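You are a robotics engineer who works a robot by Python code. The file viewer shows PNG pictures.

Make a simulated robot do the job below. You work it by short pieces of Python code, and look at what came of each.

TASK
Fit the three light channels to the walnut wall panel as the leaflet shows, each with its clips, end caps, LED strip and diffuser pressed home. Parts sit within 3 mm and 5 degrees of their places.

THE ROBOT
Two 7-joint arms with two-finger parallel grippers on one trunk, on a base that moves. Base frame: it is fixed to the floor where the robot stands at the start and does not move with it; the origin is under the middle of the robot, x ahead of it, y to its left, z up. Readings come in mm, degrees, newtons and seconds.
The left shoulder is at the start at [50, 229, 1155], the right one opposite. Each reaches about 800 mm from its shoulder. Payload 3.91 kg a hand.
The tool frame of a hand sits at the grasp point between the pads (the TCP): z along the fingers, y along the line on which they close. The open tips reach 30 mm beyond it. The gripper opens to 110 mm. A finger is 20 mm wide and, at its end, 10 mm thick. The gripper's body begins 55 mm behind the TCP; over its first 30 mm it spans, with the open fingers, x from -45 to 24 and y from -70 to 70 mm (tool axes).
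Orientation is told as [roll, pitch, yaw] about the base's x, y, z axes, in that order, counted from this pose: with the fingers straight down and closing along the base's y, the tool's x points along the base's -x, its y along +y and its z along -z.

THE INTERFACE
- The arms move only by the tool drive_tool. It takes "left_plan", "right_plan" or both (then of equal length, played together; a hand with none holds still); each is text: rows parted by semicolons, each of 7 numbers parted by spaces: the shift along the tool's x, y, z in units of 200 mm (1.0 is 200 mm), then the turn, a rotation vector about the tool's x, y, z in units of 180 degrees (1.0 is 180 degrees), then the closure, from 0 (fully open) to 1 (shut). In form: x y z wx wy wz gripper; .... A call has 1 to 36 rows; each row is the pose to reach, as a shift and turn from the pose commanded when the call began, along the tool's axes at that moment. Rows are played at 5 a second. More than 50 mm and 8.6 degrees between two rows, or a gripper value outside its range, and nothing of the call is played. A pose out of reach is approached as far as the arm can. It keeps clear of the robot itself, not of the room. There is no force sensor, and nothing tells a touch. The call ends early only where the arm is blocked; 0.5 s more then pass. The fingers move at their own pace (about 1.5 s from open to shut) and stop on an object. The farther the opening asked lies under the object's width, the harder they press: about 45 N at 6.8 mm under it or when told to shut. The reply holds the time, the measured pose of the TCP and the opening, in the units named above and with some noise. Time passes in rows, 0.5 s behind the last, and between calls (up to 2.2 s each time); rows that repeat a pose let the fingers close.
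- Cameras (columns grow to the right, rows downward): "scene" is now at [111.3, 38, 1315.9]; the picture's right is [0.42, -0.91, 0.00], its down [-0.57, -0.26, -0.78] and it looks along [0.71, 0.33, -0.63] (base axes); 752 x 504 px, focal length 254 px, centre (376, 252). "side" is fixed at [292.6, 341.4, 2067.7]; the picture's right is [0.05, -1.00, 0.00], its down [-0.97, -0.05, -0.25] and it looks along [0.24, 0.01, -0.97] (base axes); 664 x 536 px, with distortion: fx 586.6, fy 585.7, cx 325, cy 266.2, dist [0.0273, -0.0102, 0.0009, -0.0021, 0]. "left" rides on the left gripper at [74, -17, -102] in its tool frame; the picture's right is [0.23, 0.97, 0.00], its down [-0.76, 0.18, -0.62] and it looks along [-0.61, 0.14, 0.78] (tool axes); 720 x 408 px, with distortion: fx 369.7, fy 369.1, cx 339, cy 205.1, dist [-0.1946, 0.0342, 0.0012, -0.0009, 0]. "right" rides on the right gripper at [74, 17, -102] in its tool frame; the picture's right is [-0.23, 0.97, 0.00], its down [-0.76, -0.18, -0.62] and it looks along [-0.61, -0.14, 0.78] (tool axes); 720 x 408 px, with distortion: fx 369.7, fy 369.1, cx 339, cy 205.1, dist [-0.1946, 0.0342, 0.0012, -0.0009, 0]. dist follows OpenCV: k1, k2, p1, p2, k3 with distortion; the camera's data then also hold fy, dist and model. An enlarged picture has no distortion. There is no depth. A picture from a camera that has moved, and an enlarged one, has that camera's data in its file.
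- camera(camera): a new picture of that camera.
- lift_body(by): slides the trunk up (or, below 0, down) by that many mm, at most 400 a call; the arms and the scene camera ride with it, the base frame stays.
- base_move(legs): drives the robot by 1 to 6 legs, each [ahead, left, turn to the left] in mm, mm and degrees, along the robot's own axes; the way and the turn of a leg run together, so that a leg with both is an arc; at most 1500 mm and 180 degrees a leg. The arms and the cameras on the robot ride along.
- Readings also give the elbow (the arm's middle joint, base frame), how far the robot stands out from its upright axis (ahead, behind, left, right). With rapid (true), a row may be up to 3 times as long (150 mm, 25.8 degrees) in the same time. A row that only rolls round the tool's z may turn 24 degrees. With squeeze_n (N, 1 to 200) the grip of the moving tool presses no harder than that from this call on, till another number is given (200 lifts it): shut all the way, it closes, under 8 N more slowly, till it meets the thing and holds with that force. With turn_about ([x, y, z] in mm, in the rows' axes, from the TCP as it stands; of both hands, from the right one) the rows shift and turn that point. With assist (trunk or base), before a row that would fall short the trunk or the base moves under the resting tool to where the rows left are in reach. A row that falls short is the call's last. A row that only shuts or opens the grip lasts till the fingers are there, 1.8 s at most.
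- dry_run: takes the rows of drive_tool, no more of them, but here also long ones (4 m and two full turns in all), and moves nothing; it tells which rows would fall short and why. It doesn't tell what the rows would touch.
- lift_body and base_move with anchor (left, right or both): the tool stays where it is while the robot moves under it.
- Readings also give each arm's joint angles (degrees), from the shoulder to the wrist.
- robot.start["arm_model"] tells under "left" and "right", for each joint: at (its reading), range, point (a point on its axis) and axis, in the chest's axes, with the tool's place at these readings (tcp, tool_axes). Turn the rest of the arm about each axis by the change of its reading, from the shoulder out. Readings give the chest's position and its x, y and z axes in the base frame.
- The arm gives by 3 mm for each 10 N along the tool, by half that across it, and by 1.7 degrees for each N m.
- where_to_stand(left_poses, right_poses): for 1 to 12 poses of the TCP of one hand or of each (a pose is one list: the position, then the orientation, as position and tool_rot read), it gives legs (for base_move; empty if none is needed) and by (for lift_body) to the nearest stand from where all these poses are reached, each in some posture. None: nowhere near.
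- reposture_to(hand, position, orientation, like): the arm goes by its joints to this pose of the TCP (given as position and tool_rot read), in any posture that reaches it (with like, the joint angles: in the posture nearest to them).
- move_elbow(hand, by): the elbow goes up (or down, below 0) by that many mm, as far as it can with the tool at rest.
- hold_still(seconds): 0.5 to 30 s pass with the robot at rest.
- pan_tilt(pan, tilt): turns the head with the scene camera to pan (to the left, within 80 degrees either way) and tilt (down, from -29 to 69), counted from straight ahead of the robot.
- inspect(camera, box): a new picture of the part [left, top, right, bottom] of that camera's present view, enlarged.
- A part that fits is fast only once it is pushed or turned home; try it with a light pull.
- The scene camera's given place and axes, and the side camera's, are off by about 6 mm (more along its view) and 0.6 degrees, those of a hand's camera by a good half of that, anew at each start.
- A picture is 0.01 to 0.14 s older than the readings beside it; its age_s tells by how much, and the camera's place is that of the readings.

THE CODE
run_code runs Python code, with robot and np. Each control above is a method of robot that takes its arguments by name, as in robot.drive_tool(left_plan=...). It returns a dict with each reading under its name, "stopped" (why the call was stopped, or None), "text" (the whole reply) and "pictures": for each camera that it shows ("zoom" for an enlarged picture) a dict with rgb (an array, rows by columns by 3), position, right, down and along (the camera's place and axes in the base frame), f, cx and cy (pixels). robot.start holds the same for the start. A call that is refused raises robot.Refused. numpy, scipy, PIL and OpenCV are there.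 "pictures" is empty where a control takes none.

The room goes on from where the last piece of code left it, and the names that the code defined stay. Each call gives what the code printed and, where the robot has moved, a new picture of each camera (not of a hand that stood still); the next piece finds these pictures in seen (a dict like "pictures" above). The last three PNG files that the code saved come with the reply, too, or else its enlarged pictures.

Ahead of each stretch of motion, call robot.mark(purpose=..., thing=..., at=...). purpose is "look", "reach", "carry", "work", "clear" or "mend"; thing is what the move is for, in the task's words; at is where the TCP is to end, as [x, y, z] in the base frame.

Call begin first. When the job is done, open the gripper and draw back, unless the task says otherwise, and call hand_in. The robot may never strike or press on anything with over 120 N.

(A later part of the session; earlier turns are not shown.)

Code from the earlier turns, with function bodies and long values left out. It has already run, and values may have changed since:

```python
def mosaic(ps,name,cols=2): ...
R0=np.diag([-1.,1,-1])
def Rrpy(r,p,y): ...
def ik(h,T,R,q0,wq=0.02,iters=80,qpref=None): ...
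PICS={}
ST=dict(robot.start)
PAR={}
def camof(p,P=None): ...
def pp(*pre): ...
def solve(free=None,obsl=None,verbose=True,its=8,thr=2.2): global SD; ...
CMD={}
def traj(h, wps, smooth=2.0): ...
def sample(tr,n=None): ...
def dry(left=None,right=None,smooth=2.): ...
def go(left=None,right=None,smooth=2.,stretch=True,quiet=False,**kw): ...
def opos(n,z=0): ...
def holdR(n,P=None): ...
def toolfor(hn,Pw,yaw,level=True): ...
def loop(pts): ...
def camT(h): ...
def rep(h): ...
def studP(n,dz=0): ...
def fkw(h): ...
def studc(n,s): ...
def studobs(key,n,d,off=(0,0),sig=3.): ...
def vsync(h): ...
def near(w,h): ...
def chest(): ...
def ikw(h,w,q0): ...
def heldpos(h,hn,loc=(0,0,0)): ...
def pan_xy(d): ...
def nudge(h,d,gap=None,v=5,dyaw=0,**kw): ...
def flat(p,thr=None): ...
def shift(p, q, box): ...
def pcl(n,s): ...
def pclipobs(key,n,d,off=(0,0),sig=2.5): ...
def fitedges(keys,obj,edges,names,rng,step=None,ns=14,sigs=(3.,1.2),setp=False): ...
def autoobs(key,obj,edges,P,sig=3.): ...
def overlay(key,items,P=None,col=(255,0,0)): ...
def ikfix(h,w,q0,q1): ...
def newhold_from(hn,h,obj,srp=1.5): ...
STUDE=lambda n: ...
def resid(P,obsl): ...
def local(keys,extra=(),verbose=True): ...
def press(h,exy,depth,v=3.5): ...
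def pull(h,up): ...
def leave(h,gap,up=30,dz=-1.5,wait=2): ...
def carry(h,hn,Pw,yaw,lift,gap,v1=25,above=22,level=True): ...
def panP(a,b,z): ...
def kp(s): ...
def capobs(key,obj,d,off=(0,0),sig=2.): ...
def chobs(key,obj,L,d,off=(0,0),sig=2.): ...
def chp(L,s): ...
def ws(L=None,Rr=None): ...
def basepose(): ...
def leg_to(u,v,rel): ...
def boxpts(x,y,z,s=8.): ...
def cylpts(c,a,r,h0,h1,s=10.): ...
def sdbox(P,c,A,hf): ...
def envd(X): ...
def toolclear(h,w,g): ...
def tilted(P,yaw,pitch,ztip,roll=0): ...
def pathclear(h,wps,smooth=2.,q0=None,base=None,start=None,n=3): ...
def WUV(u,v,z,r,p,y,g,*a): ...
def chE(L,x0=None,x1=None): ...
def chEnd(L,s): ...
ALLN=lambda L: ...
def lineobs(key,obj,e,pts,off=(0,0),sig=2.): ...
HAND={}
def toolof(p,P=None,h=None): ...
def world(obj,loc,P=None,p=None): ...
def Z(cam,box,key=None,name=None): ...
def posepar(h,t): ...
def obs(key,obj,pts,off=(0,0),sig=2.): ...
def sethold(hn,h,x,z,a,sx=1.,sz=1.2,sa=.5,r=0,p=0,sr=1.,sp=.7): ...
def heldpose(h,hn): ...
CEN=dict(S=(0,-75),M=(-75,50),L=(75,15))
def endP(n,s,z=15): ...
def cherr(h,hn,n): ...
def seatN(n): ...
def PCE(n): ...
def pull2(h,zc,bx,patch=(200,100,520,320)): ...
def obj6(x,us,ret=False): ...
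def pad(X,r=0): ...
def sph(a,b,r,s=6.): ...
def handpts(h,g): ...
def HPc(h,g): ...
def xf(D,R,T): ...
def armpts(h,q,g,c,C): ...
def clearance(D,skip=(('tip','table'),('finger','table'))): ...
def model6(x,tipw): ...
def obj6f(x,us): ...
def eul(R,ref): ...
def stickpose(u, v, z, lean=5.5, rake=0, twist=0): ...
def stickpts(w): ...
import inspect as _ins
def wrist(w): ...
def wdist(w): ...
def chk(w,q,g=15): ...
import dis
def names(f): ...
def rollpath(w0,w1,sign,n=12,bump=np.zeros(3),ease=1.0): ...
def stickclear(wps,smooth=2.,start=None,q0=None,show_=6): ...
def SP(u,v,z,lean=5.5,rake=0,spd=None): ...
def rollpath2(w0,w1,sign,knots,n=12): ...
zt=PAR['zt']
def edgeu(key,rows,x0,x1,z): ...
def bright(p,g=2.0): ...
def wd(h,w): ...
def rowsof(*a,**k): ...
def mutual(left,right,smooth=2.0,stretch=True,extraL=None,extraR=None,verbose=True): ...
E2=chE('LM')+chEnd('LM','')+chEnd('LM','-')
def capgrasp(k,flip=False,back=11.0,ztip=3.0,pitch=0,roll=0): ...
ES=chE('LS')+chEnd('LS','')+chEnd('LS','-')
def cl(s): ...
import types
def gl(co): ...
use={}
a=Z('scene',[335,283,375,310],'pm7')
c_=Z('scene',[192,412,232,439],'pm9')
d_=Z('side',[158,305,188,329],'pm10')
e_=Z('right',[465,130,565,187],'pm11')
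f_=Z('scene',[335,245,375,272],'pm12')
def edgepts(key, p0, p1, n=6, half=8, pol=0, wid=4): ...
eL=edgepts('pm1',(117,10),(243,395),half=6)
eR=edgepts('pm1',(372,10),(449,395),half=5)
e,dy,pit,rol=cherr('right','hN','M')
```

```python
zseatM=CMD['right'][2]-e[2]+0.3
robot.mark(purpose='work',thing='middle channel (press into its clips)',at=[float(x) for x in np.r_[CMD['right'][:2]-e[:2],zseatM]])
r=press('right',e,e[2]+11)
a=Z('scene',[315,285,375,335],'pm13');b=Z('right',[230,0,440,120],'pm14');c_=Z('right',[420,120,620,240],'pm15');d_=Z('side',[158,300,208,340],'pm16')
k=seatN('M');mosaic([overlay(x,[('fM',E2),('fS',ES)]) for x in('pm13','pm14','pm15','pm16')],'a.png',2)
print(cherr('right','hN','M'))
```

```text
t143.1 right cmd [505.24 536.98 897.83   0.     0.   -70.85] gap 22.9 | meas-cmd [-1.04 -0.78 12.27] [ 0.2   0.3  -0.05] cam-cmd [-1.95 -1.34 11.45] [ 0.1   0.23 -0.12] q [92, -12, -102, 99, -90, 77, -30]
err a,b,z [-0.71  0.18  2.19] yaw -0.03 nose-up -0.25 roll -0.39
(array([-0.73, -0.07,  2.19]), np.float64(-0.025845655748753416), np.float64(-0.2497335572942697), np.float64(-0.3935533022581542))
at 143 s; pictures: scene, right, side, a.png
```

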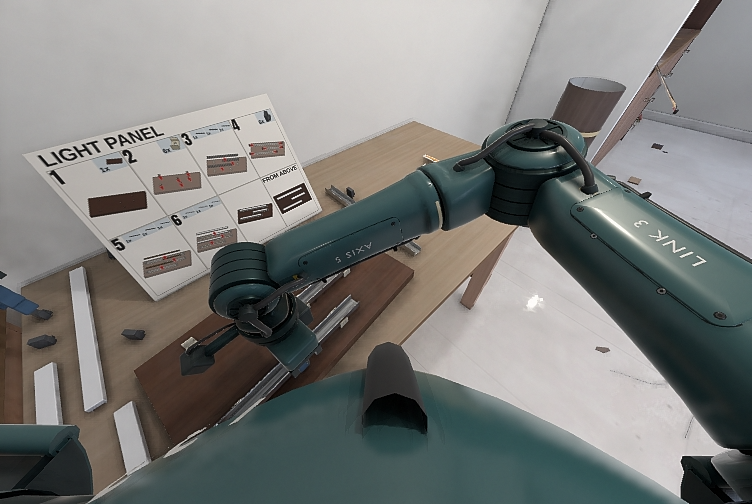

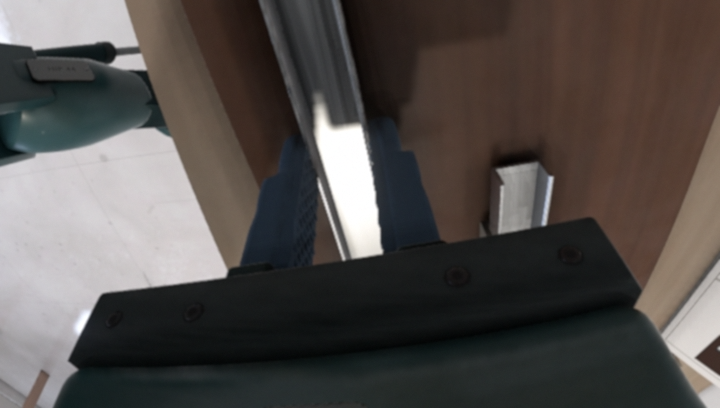

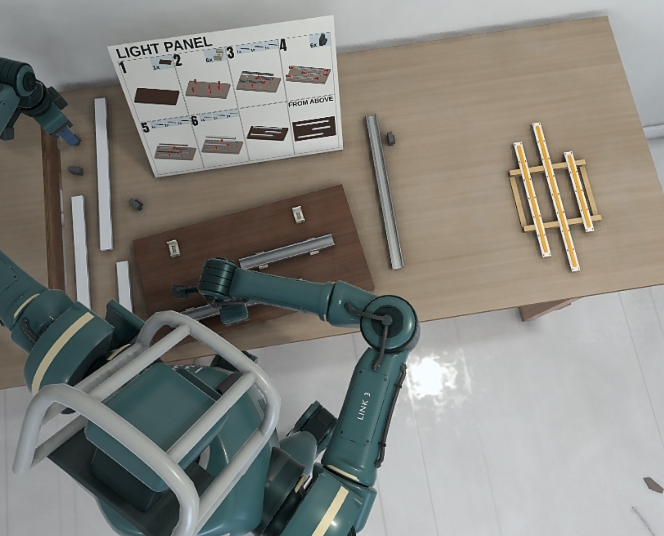

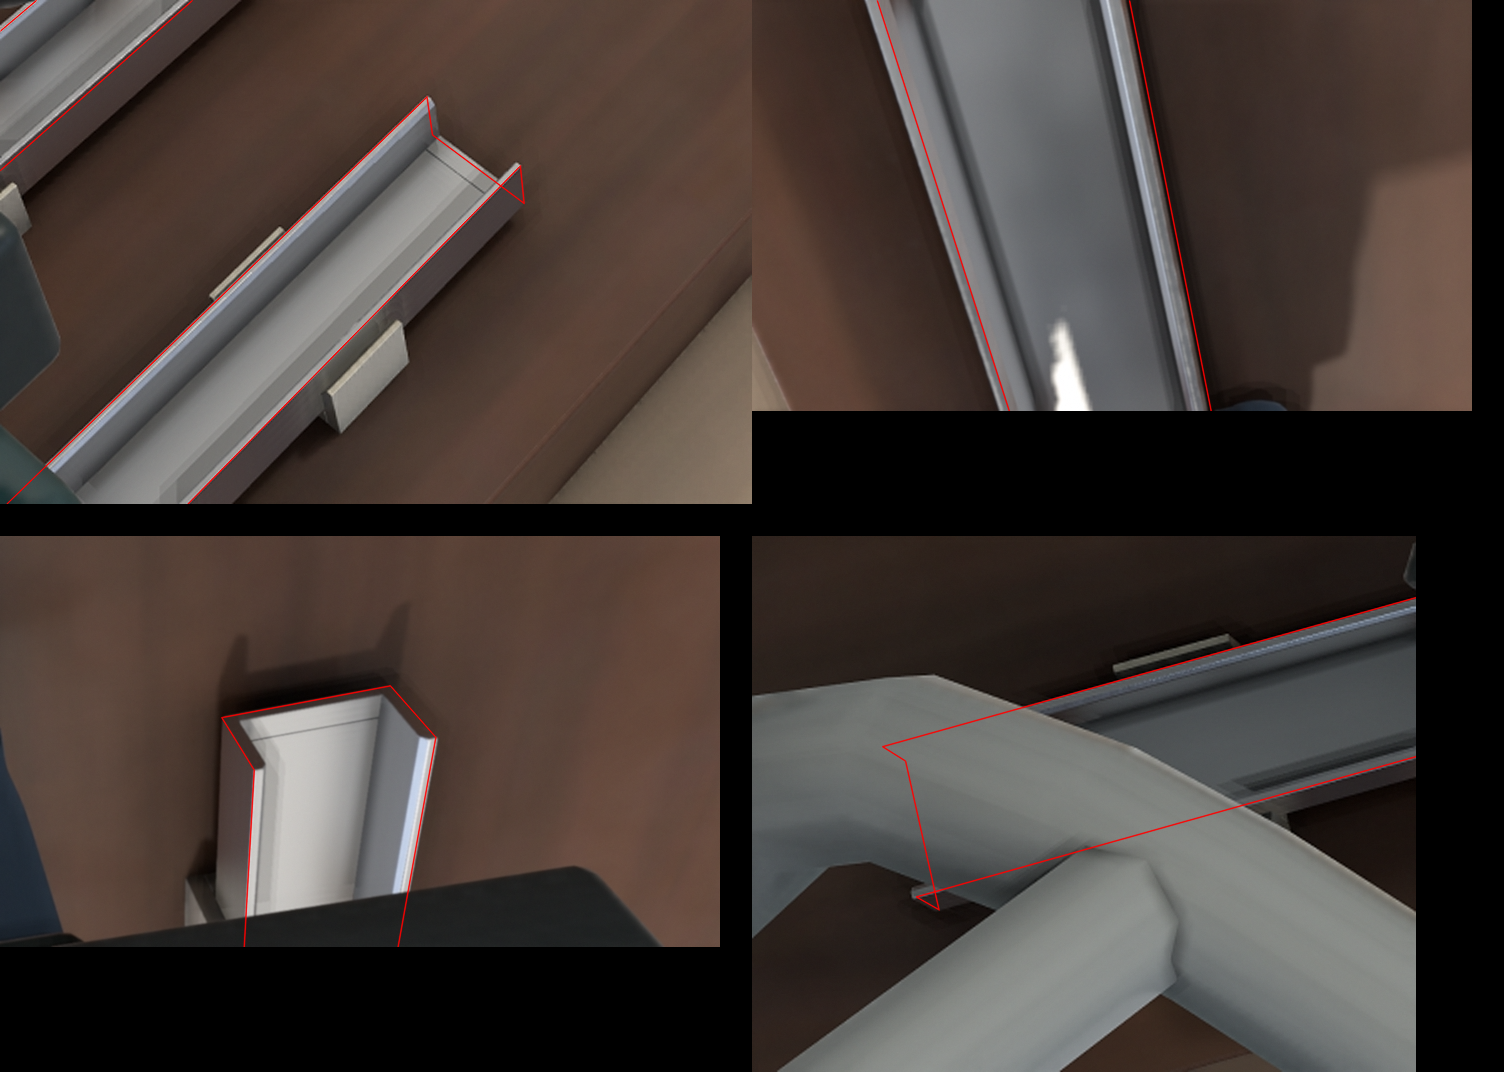

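```python
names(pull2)
robot.mark(purpose='work',thing='middle channel (light pull to check it)',at=[float(x) for x in np.r_[CMD['right'][:2],zseatM+2.5]])
out=pull2('right',zseatM+2.5,[420,120,620,240],patch=(180,130,480,340))
a=Z('scene',[315,285,375,335],'pm17');d_=Z('side',[158,300,208,340],'pm18')
print('scene clip',shift(PICS['pm13'],a,(300,310,430,440)),'scene ch end',shift(PICS['pm13'],a,(400,80,540,220)),'side',shift(PICS['pm16'],d_,(140,340,230,390)))
```

```text
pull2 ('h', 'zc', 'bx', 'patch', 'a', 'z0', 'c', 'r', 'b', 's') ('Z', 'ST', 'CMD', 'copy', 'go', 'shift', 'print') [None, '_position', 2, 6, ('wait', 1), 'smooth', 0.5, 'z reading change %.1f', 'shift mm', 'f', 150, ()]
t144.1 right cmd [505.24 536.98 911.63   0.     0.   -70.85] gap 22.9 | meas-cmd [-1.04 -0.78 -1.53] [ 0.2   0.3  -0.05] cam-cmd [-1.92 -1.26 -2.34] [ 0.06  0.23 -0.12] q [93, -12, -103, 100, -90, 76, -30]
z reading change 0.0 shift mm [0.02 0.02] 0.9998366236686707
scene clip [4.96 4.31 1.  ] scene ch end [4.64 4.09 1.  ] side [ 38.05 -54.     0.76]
at 144 s; pictures: scene, side, 654_zoom.png, 655_zoom.png, 656_zoom.png
```

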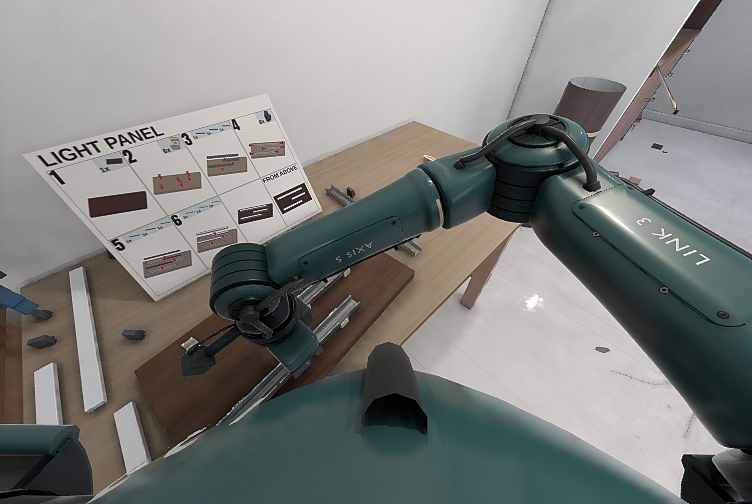

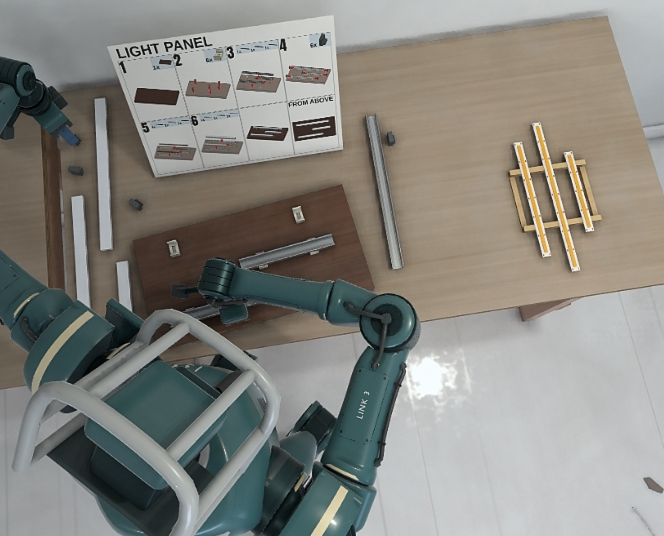

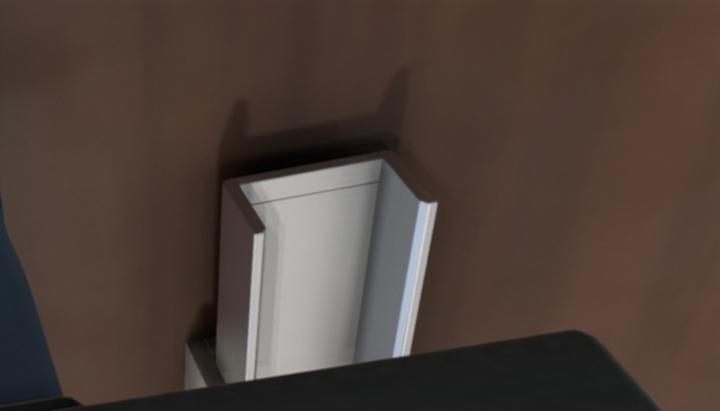

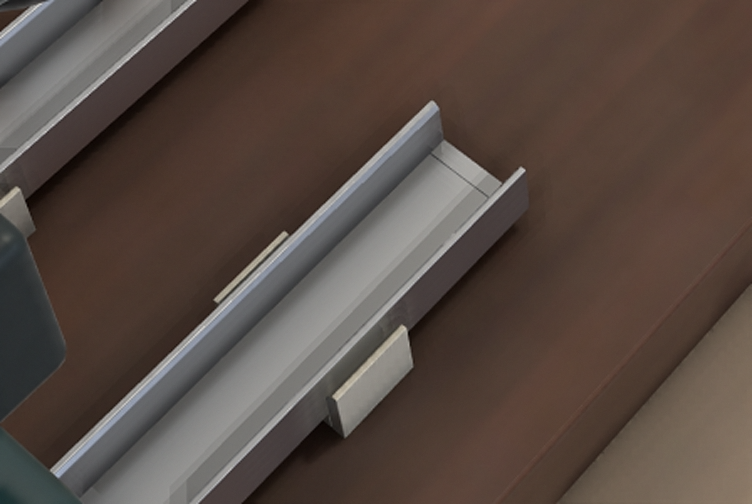

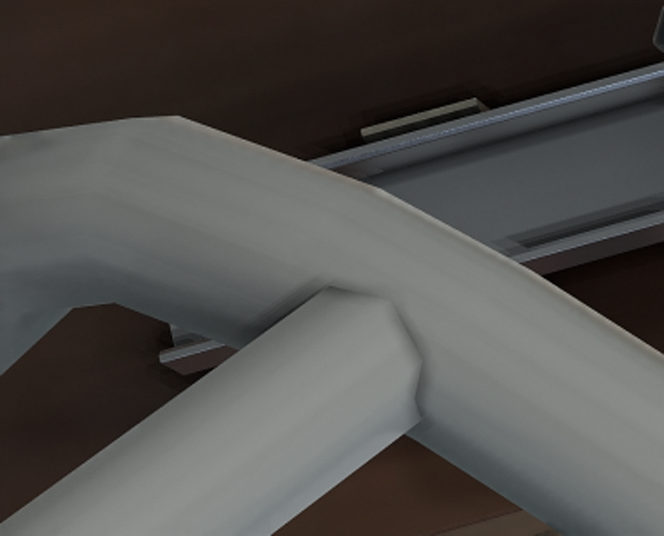

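```python
e_=Z('right',[475,150,575,207],'pm19');mosaic([bright(e_,1.5),overlay('pm19',[('fS',ES)])],'a.png',2)
print(camof(PICS['pm11'])['position'],camof(PICS['pm19'])['position'])
```

```text
[ 495.79  611.05 1030.86] [ 495.06  611.68 1014.55]
at 144 s; pictures: a.png
```

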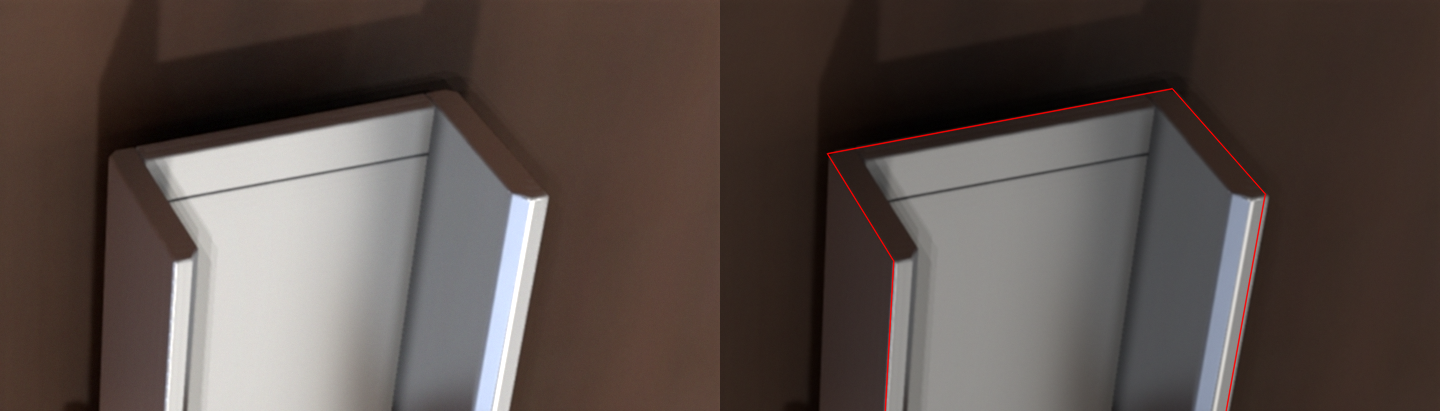

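```python
chobs('pm19','fS','LS',{'-+t':(549,196),'--t':(172,261),'--b':(108,153),'-+b':(455,88)},sig=3)
a=Z('scene',[328,288,368,315],'pm20');b=Z('scene',[324,305,364,332],'pm21');c_=Z('scene',[335,250,365,270],'pm22');d_=Z('side',[170,303,200,327],'pm23')
mosaic([a,b,c_,bright(d_,1.6)],'a.png',2)
```

```text
at 144 s; pictures: a.png
```

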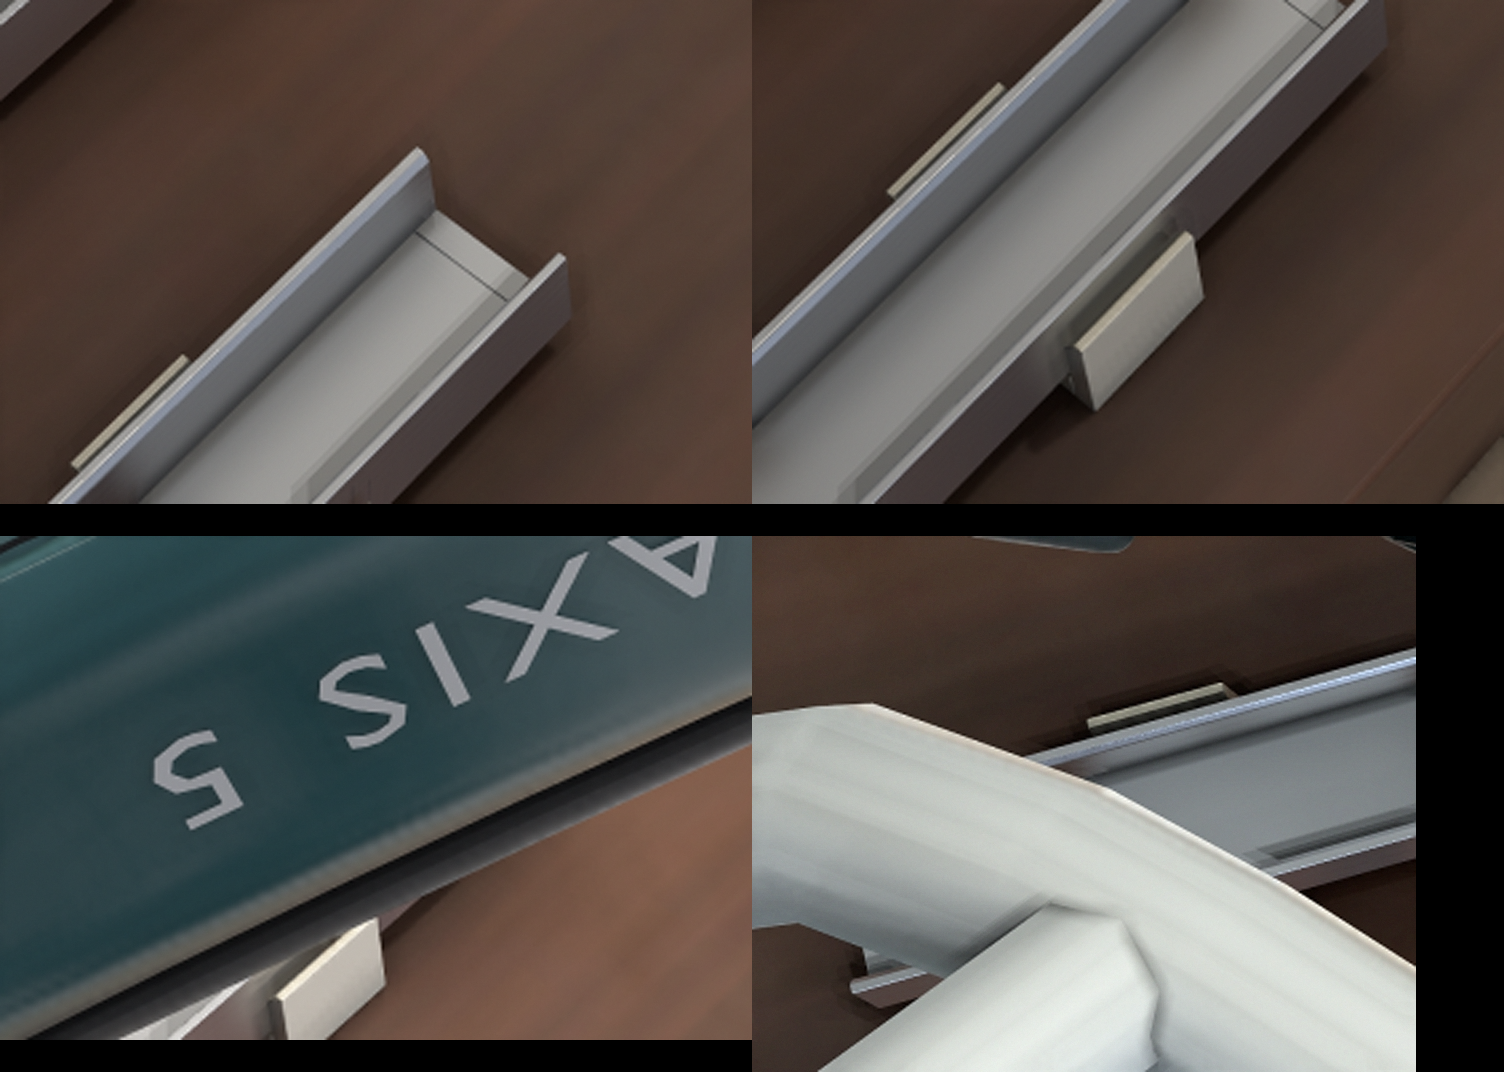

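```python
chobs('pm20','hN','LM',{'++t':(417,147),'+-t':(565,256),'+-b':(571,317)},sig=2.5)
pclipobs('pm20','M2',{'t+-':(183,354),'t++':(71,463)})
pclipobs('pm21','M2',{'t--':(1193,235),'t-+':(1080,352),'b-+':(1096,411),'b--':(1204,298),'t+-':(999,82),'t++':(887,190)},(752,0))
pclipobs('pm22','S2',{'t--':(379,921),'t-+':(282,1000),'b--':(386,985)},(0,536),sig=3)
chobs('pm23','hN','LM',{'--t':(852,992),'--b':(885,1008)},(752,536),sig=3.5)
pclipobs('pm23','M1',{'t++':(1087,720),'t+-':(1222,682)},(752,536),sig=3)
f1=edgepts('pm21',(15,325),(110,233),n=3,half=6);f2=edgepts('pm21',(270,79),(340,12),n=3,half=6);n1=edgepts('pm21',(135,492),(615,12),n=6,half=5,pol=-1);print(f1,f2,n1)
lineobs('pm21','hN',chE('LM')[0],[tuple(p) for p in np.vstack([f1,f2])]);lineobs('pm21','hN',chE('LM')[1],[tuple(p) for p in n1])
s1=edgepts('pm23',(300,213),(650,117),n=5,half=6);lineobs('pm23','hN',chE('LM')[0],[tuple(p) for p in s1],sig=3);print(s1)
solve();pp('hN');e,dy,pit,rol=cherr('right','hN','M');pp('fS');pp('H');pp('N');pp('PT')
mosaic([overlay(x,[('hN',E2),('pan',PCE('M2')+[(pcl(n,'t++'),pcl(n,'t+-')) for n in('M1','M2')])]) for x in('pm21','pm23')],'a.png',2)
```

```text
[[ 14.65 324.64]
 [ 62.15 278.64]
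 [109.65 232.64]] [[269.31  78.28]
 [304.31  44.78]
 [338.96  10.92]] [[133.59 490.59]
 [228.53 393.53]
 [324.17 297.17]
 [419.11 200.11]
 [515.11 104.11]
 [611.11   8.11]]
[[299.87 212.52]
 [387.24 188.04]
 [474.74 164.04]
 [562.1  139.55]
 [649.47 115.07]]
rms 0.51 it 4
  big r3 hF ('-sa', 'sb', 'tb') [-5.05  1.45]
  big r4d cD ('-A', 'B', 'H') [-2.54 -4.72]
  big sc_nLa nL ('-LL', '-NW', 'NB') [6.56 1.74]
hN.x=0.26(0.53); hN.y=0.21(0.20); hN.z=-34.62(0.63); hN.a=0.03(0.13); hN.r=-0.13(0.48); hN.p=-0.16(0.31)
err a,b,z [-0.27  0.05  1.78] yaw 0.01 nose-up -0.13 roll 0.06
fS.x=616.43(0.72); fS.y=442.47(0.57); fS.a=-70.72(0.18); fS.z=25.18(0.99)
H=14.70(0.08)
NW=11.92(0.04); NH=17.40(0.18); NB=3.83(0.20)
PT=24.17(0.13)
at 144 s; pictures: a.png
```

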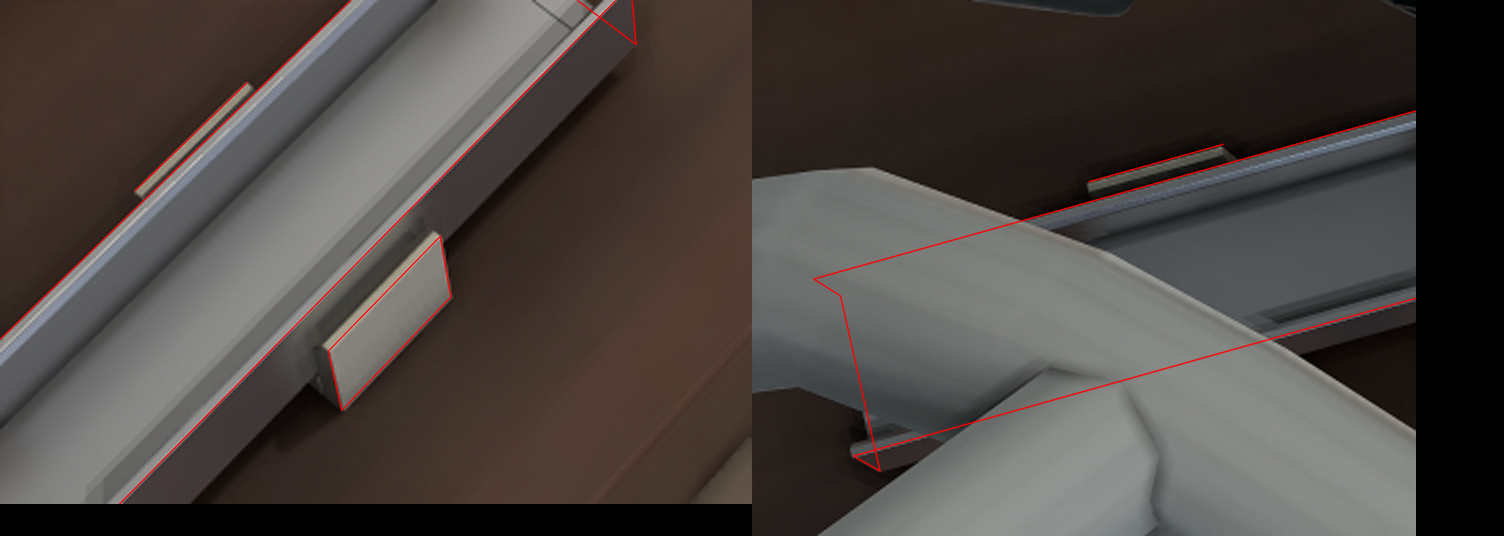

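```python
print(camof(PICS['pm11'])['position'],camof(PICS['pm19'])['position'])
desc=camof(PICS['pm11'])['position'][2]-camof(PICS['pm19'])['position'][2];zn=927.88-desc;print('neutral cmd',zn)
out=pull2('right',zn+2.2,[420,120,620,240],patch=(180,130,480,340))
```

```text
[ 495.95  611.15 1030.87] [ 495.36  611.75 1014.4 ]
neutral cmd 911.4041415242067
t144.5 right cmd [505.24 536.98 913.6    0.     0.   -70.85] gap 22.9 | meas-cmd [-1.04 -0.78 -3.5 ] [ 0.2   0.3  -0.05] cam-cmd [-1.92 -1.25 -4.22] [ 0.06  0.23 -0.13] q [93, -12, -103, 100, -90, 76, -30]
z reading change 0.0 shift mm [0.01 0.  ] 0.9998410940170288
at 145 s; pictures: scene, side, 663_zoom.png, 666_zoom.png
```

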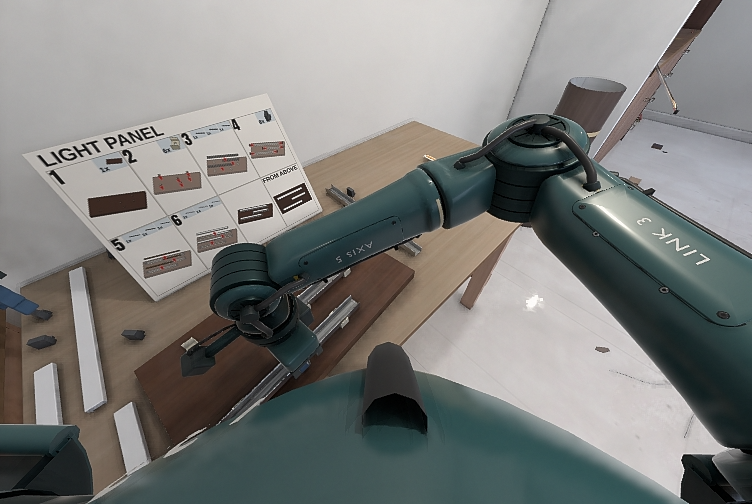

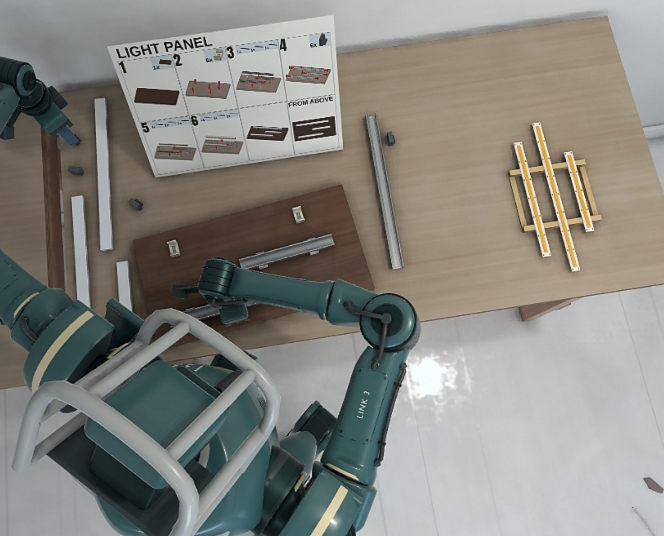

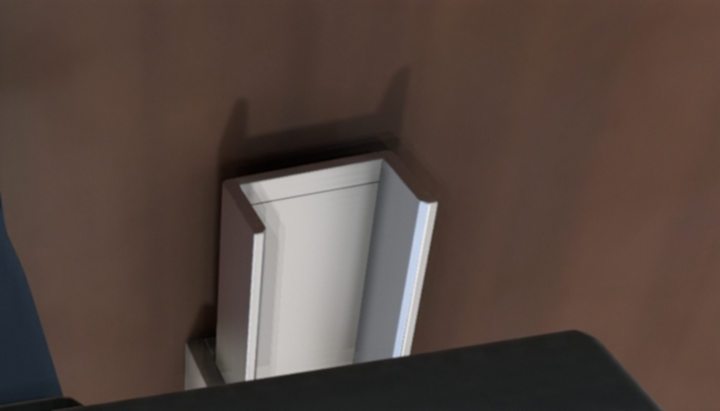

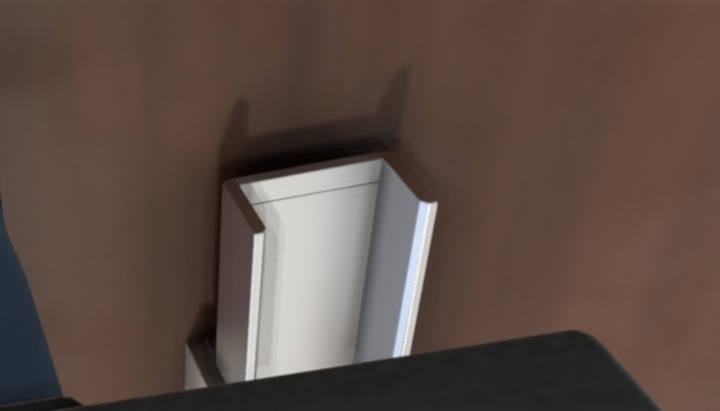

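```python
gL=tilted(opos('nL',0)+2*np.array([np.cos(np.radians(PAR['nL.a'])),np.sin(np.radians(PAR['nL.a'])),0]),PAR['nL.a']-180,25,zt+7.5);print(gL)
W=leave('right',46,up=45,dz=-2.2,wait=2)+[(*(gL[:3]+[-25,12,75]),0,22,-163,50),(*(gL[:3]+[0,0,32]),*gL[3:6],50,20)]
pathclear('right',W);dry(right=W)
```

```text
[ 769.39  241.95  884.03    0.     25.   -168.8 ]
rows 21 ikerr 0.0 q [ 82.   3. -90.  48. -97.  59.   2.] [((106.3, 20), ('body', 'table')), ((110.3, 20), ('tip', 'board')), ((126.9, 20), ('finger', 'board'))]
21 rows: every row is in reach
at 145 s; pictures: scene, side
```

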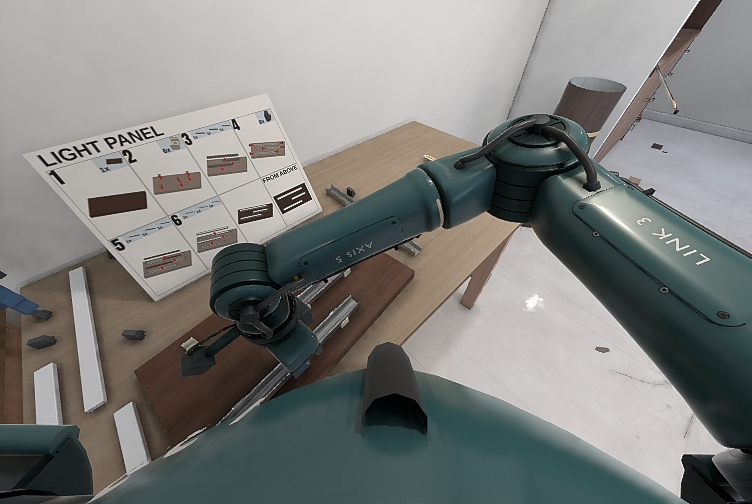

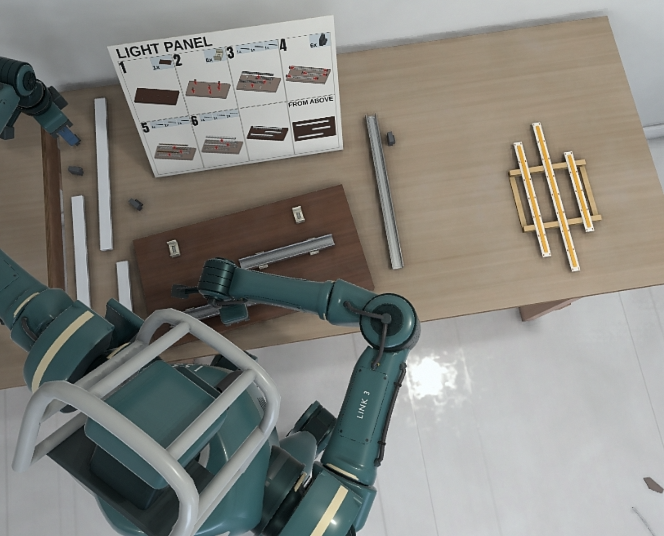

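```python
robot.mark(purpose='reach',thing='long channel',at=[float(x) for x in gL[:3]])
r=go(right=W)
EL=chE('LL')+chEnd('LL','')+chEnd('LL','-')
a=Z('right',[230,0,440,120],'gl1');b=Z('right',[250,130,480,260],'gl2');c_=Z('scene',[315,175,365,208],'gl3');d_=Z('scene',[330,283,375,313],'gl4');e_=Z('scene',[195,405,265,452],'gl5');f_=Z('side',[355,105,395,137],'gl6')
mosaic([overlay(x,[('nL',EL),('fM',E2)]) for x in('gl1','gl2','gl3','gl4','gl5','gl6')],'a.png',2)
```

```text
t149.4 right cmd [ 769.39  241.95  916.03    0.     25.   -168.8 ] gap 49.4 | meas-cmd [ 0.51 -1.05 -0.33] [-0.2 -0.2 -0.2] cam-cmd [-1.5  -0.85 -2.66] [-0.2  -0.09 -0.38] q [85, 3, -96, 48, -90, 57, 2]
at 149 s; pictures: scene, right, side, a.png
```

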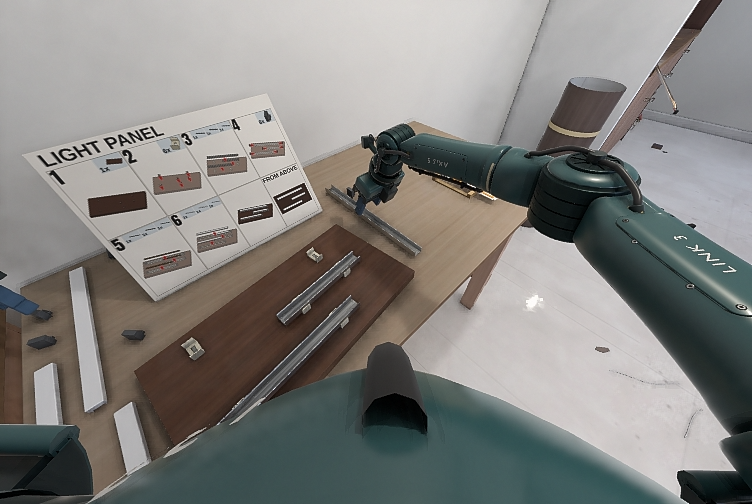

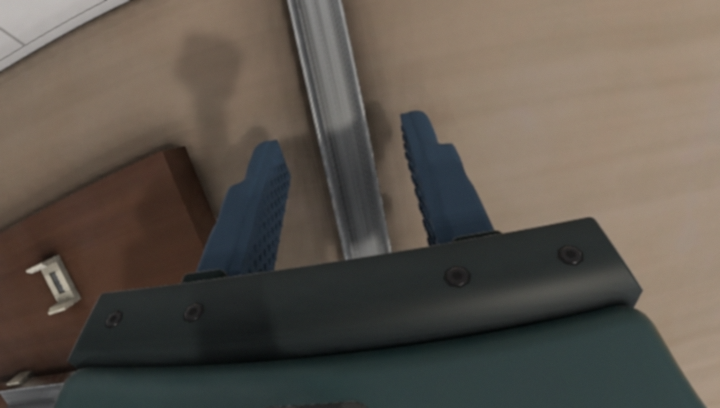

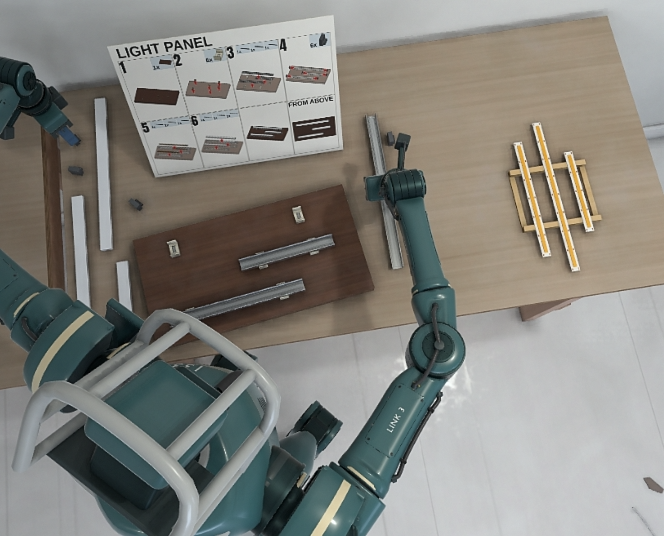

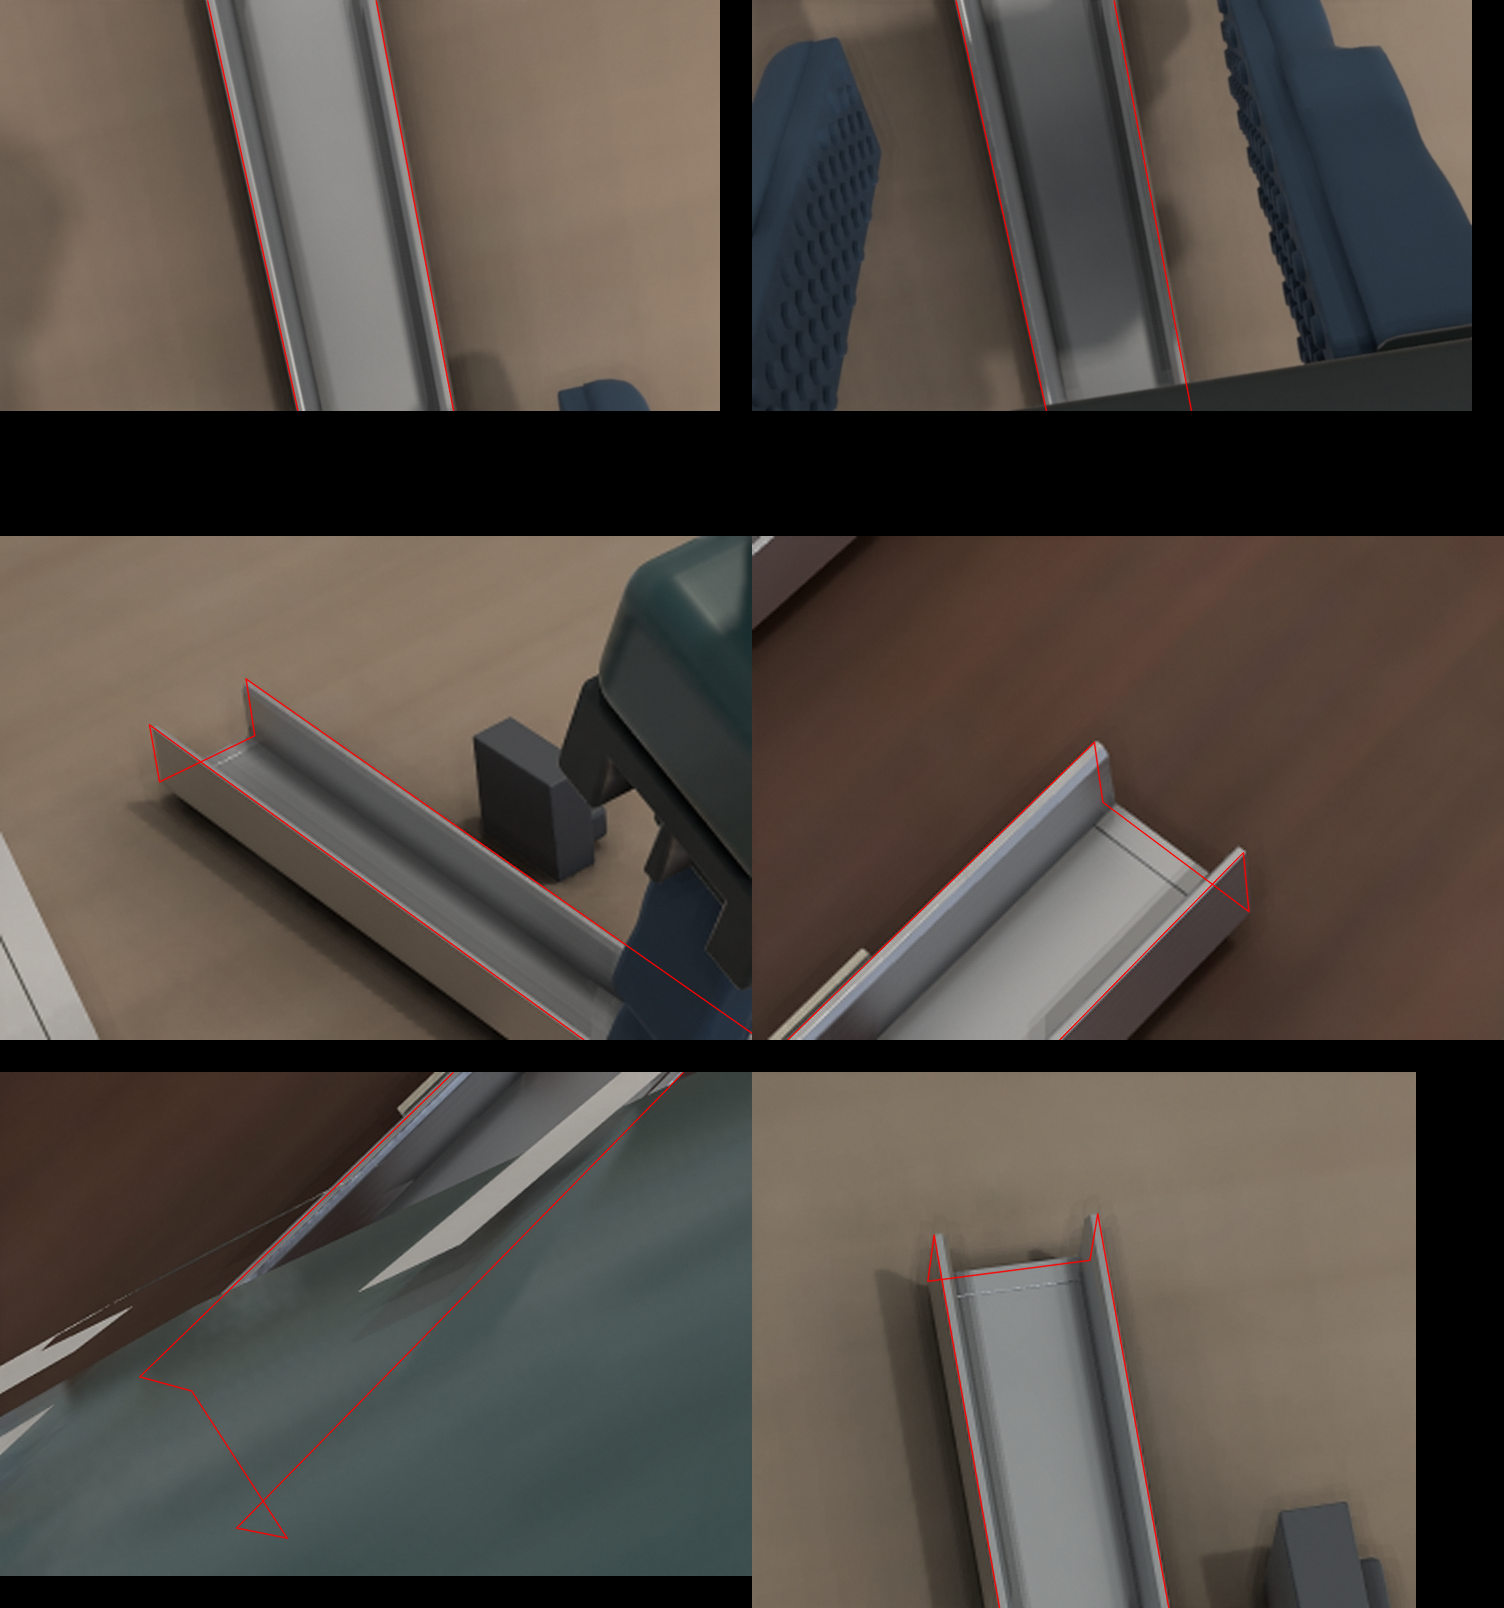

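```python
g=gL.copy();g[:2]+=[0,0.8]
r=go(right=[(*g,46,12),('wait',1),(*g,15),('wait',1)],smooth=0.8)
HAND['hL']='right';newhold_from('hL','right','nL');pp('hL')
def heldbox(hn,L,w,hw=12,z0=0,z1=17.4):
    U=Rrpy(*w[3:6])@R0.T;A=U@holdR(hn);o=np.array(w[:3])+U@np.array([PAR[hn+'.'+k] for k in 'xyz'])
    return pad(boxpts((-L,L),(-hw,hw),(z0,z1),6)@A.T+o)
def loadclear(h,wps,fn,smooth=2.,n=5):
    rows=sample(traj(h,wps,smooth));q=np.array(ST[h+'_joint angles'],float);c,C=chest();best={};worst=0;wdm=0
    for i,w in enumerate(rows):
        q,e,m,el=ik(h,C.T@(w[:3]-c),C.T@Rrpy(*w[3:6]),q,iters=25);worst=max(worst,e)
        D=armpts(h,q,w[6],c,C);D['load']=fn(w)
        for v,k in clearance(D,skip=(('tip','table'),('finger','table'),('load','table')))[:6]:
            if k not in best or v<best[k][0]: best[k]=(float(v),i)
    print('rows',len(rows),'ikerr %.1f'%worst,'q',np.round(q),sorted((v,k) for k,v in best.items())[:n]);return rows
a=Z('right',[230,0,440,120],'gl7');b=Z('right',[250,100,480,260],'gl8');f_=Z('side',[355,105,395,137],'gl9');d_=Z('side',[375,245,415,277],'gl10')
mosaic([overlay(x,[('hL',EL)]) for x in('gl7','gl8','gl9','gl10')],'a.png',2)
```

```text
t151.8 right cmd [ 769.39  242.75  884.03    0.     25.   -168.8 ] gap 23.0 | meas-cmd [ 0.51 -0.05 -0.23] [ 0.1 -0.1 -0.1] cam-cmd [-2.4  -0.52 -1.39] [-0.05 -0.12 -0.37] q [82, 2, -97, 46, -92, 54, 2]
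hL.x=5.39(0.00); hL.y=0.00(0.00); hL.z=-35.44(0.00); hL.a=-180.00(0.00); hL.r=-0.09(0.00); hL.p=-24.90(0.00)
at 152 s; pictures: scene, right, side, a.png
```

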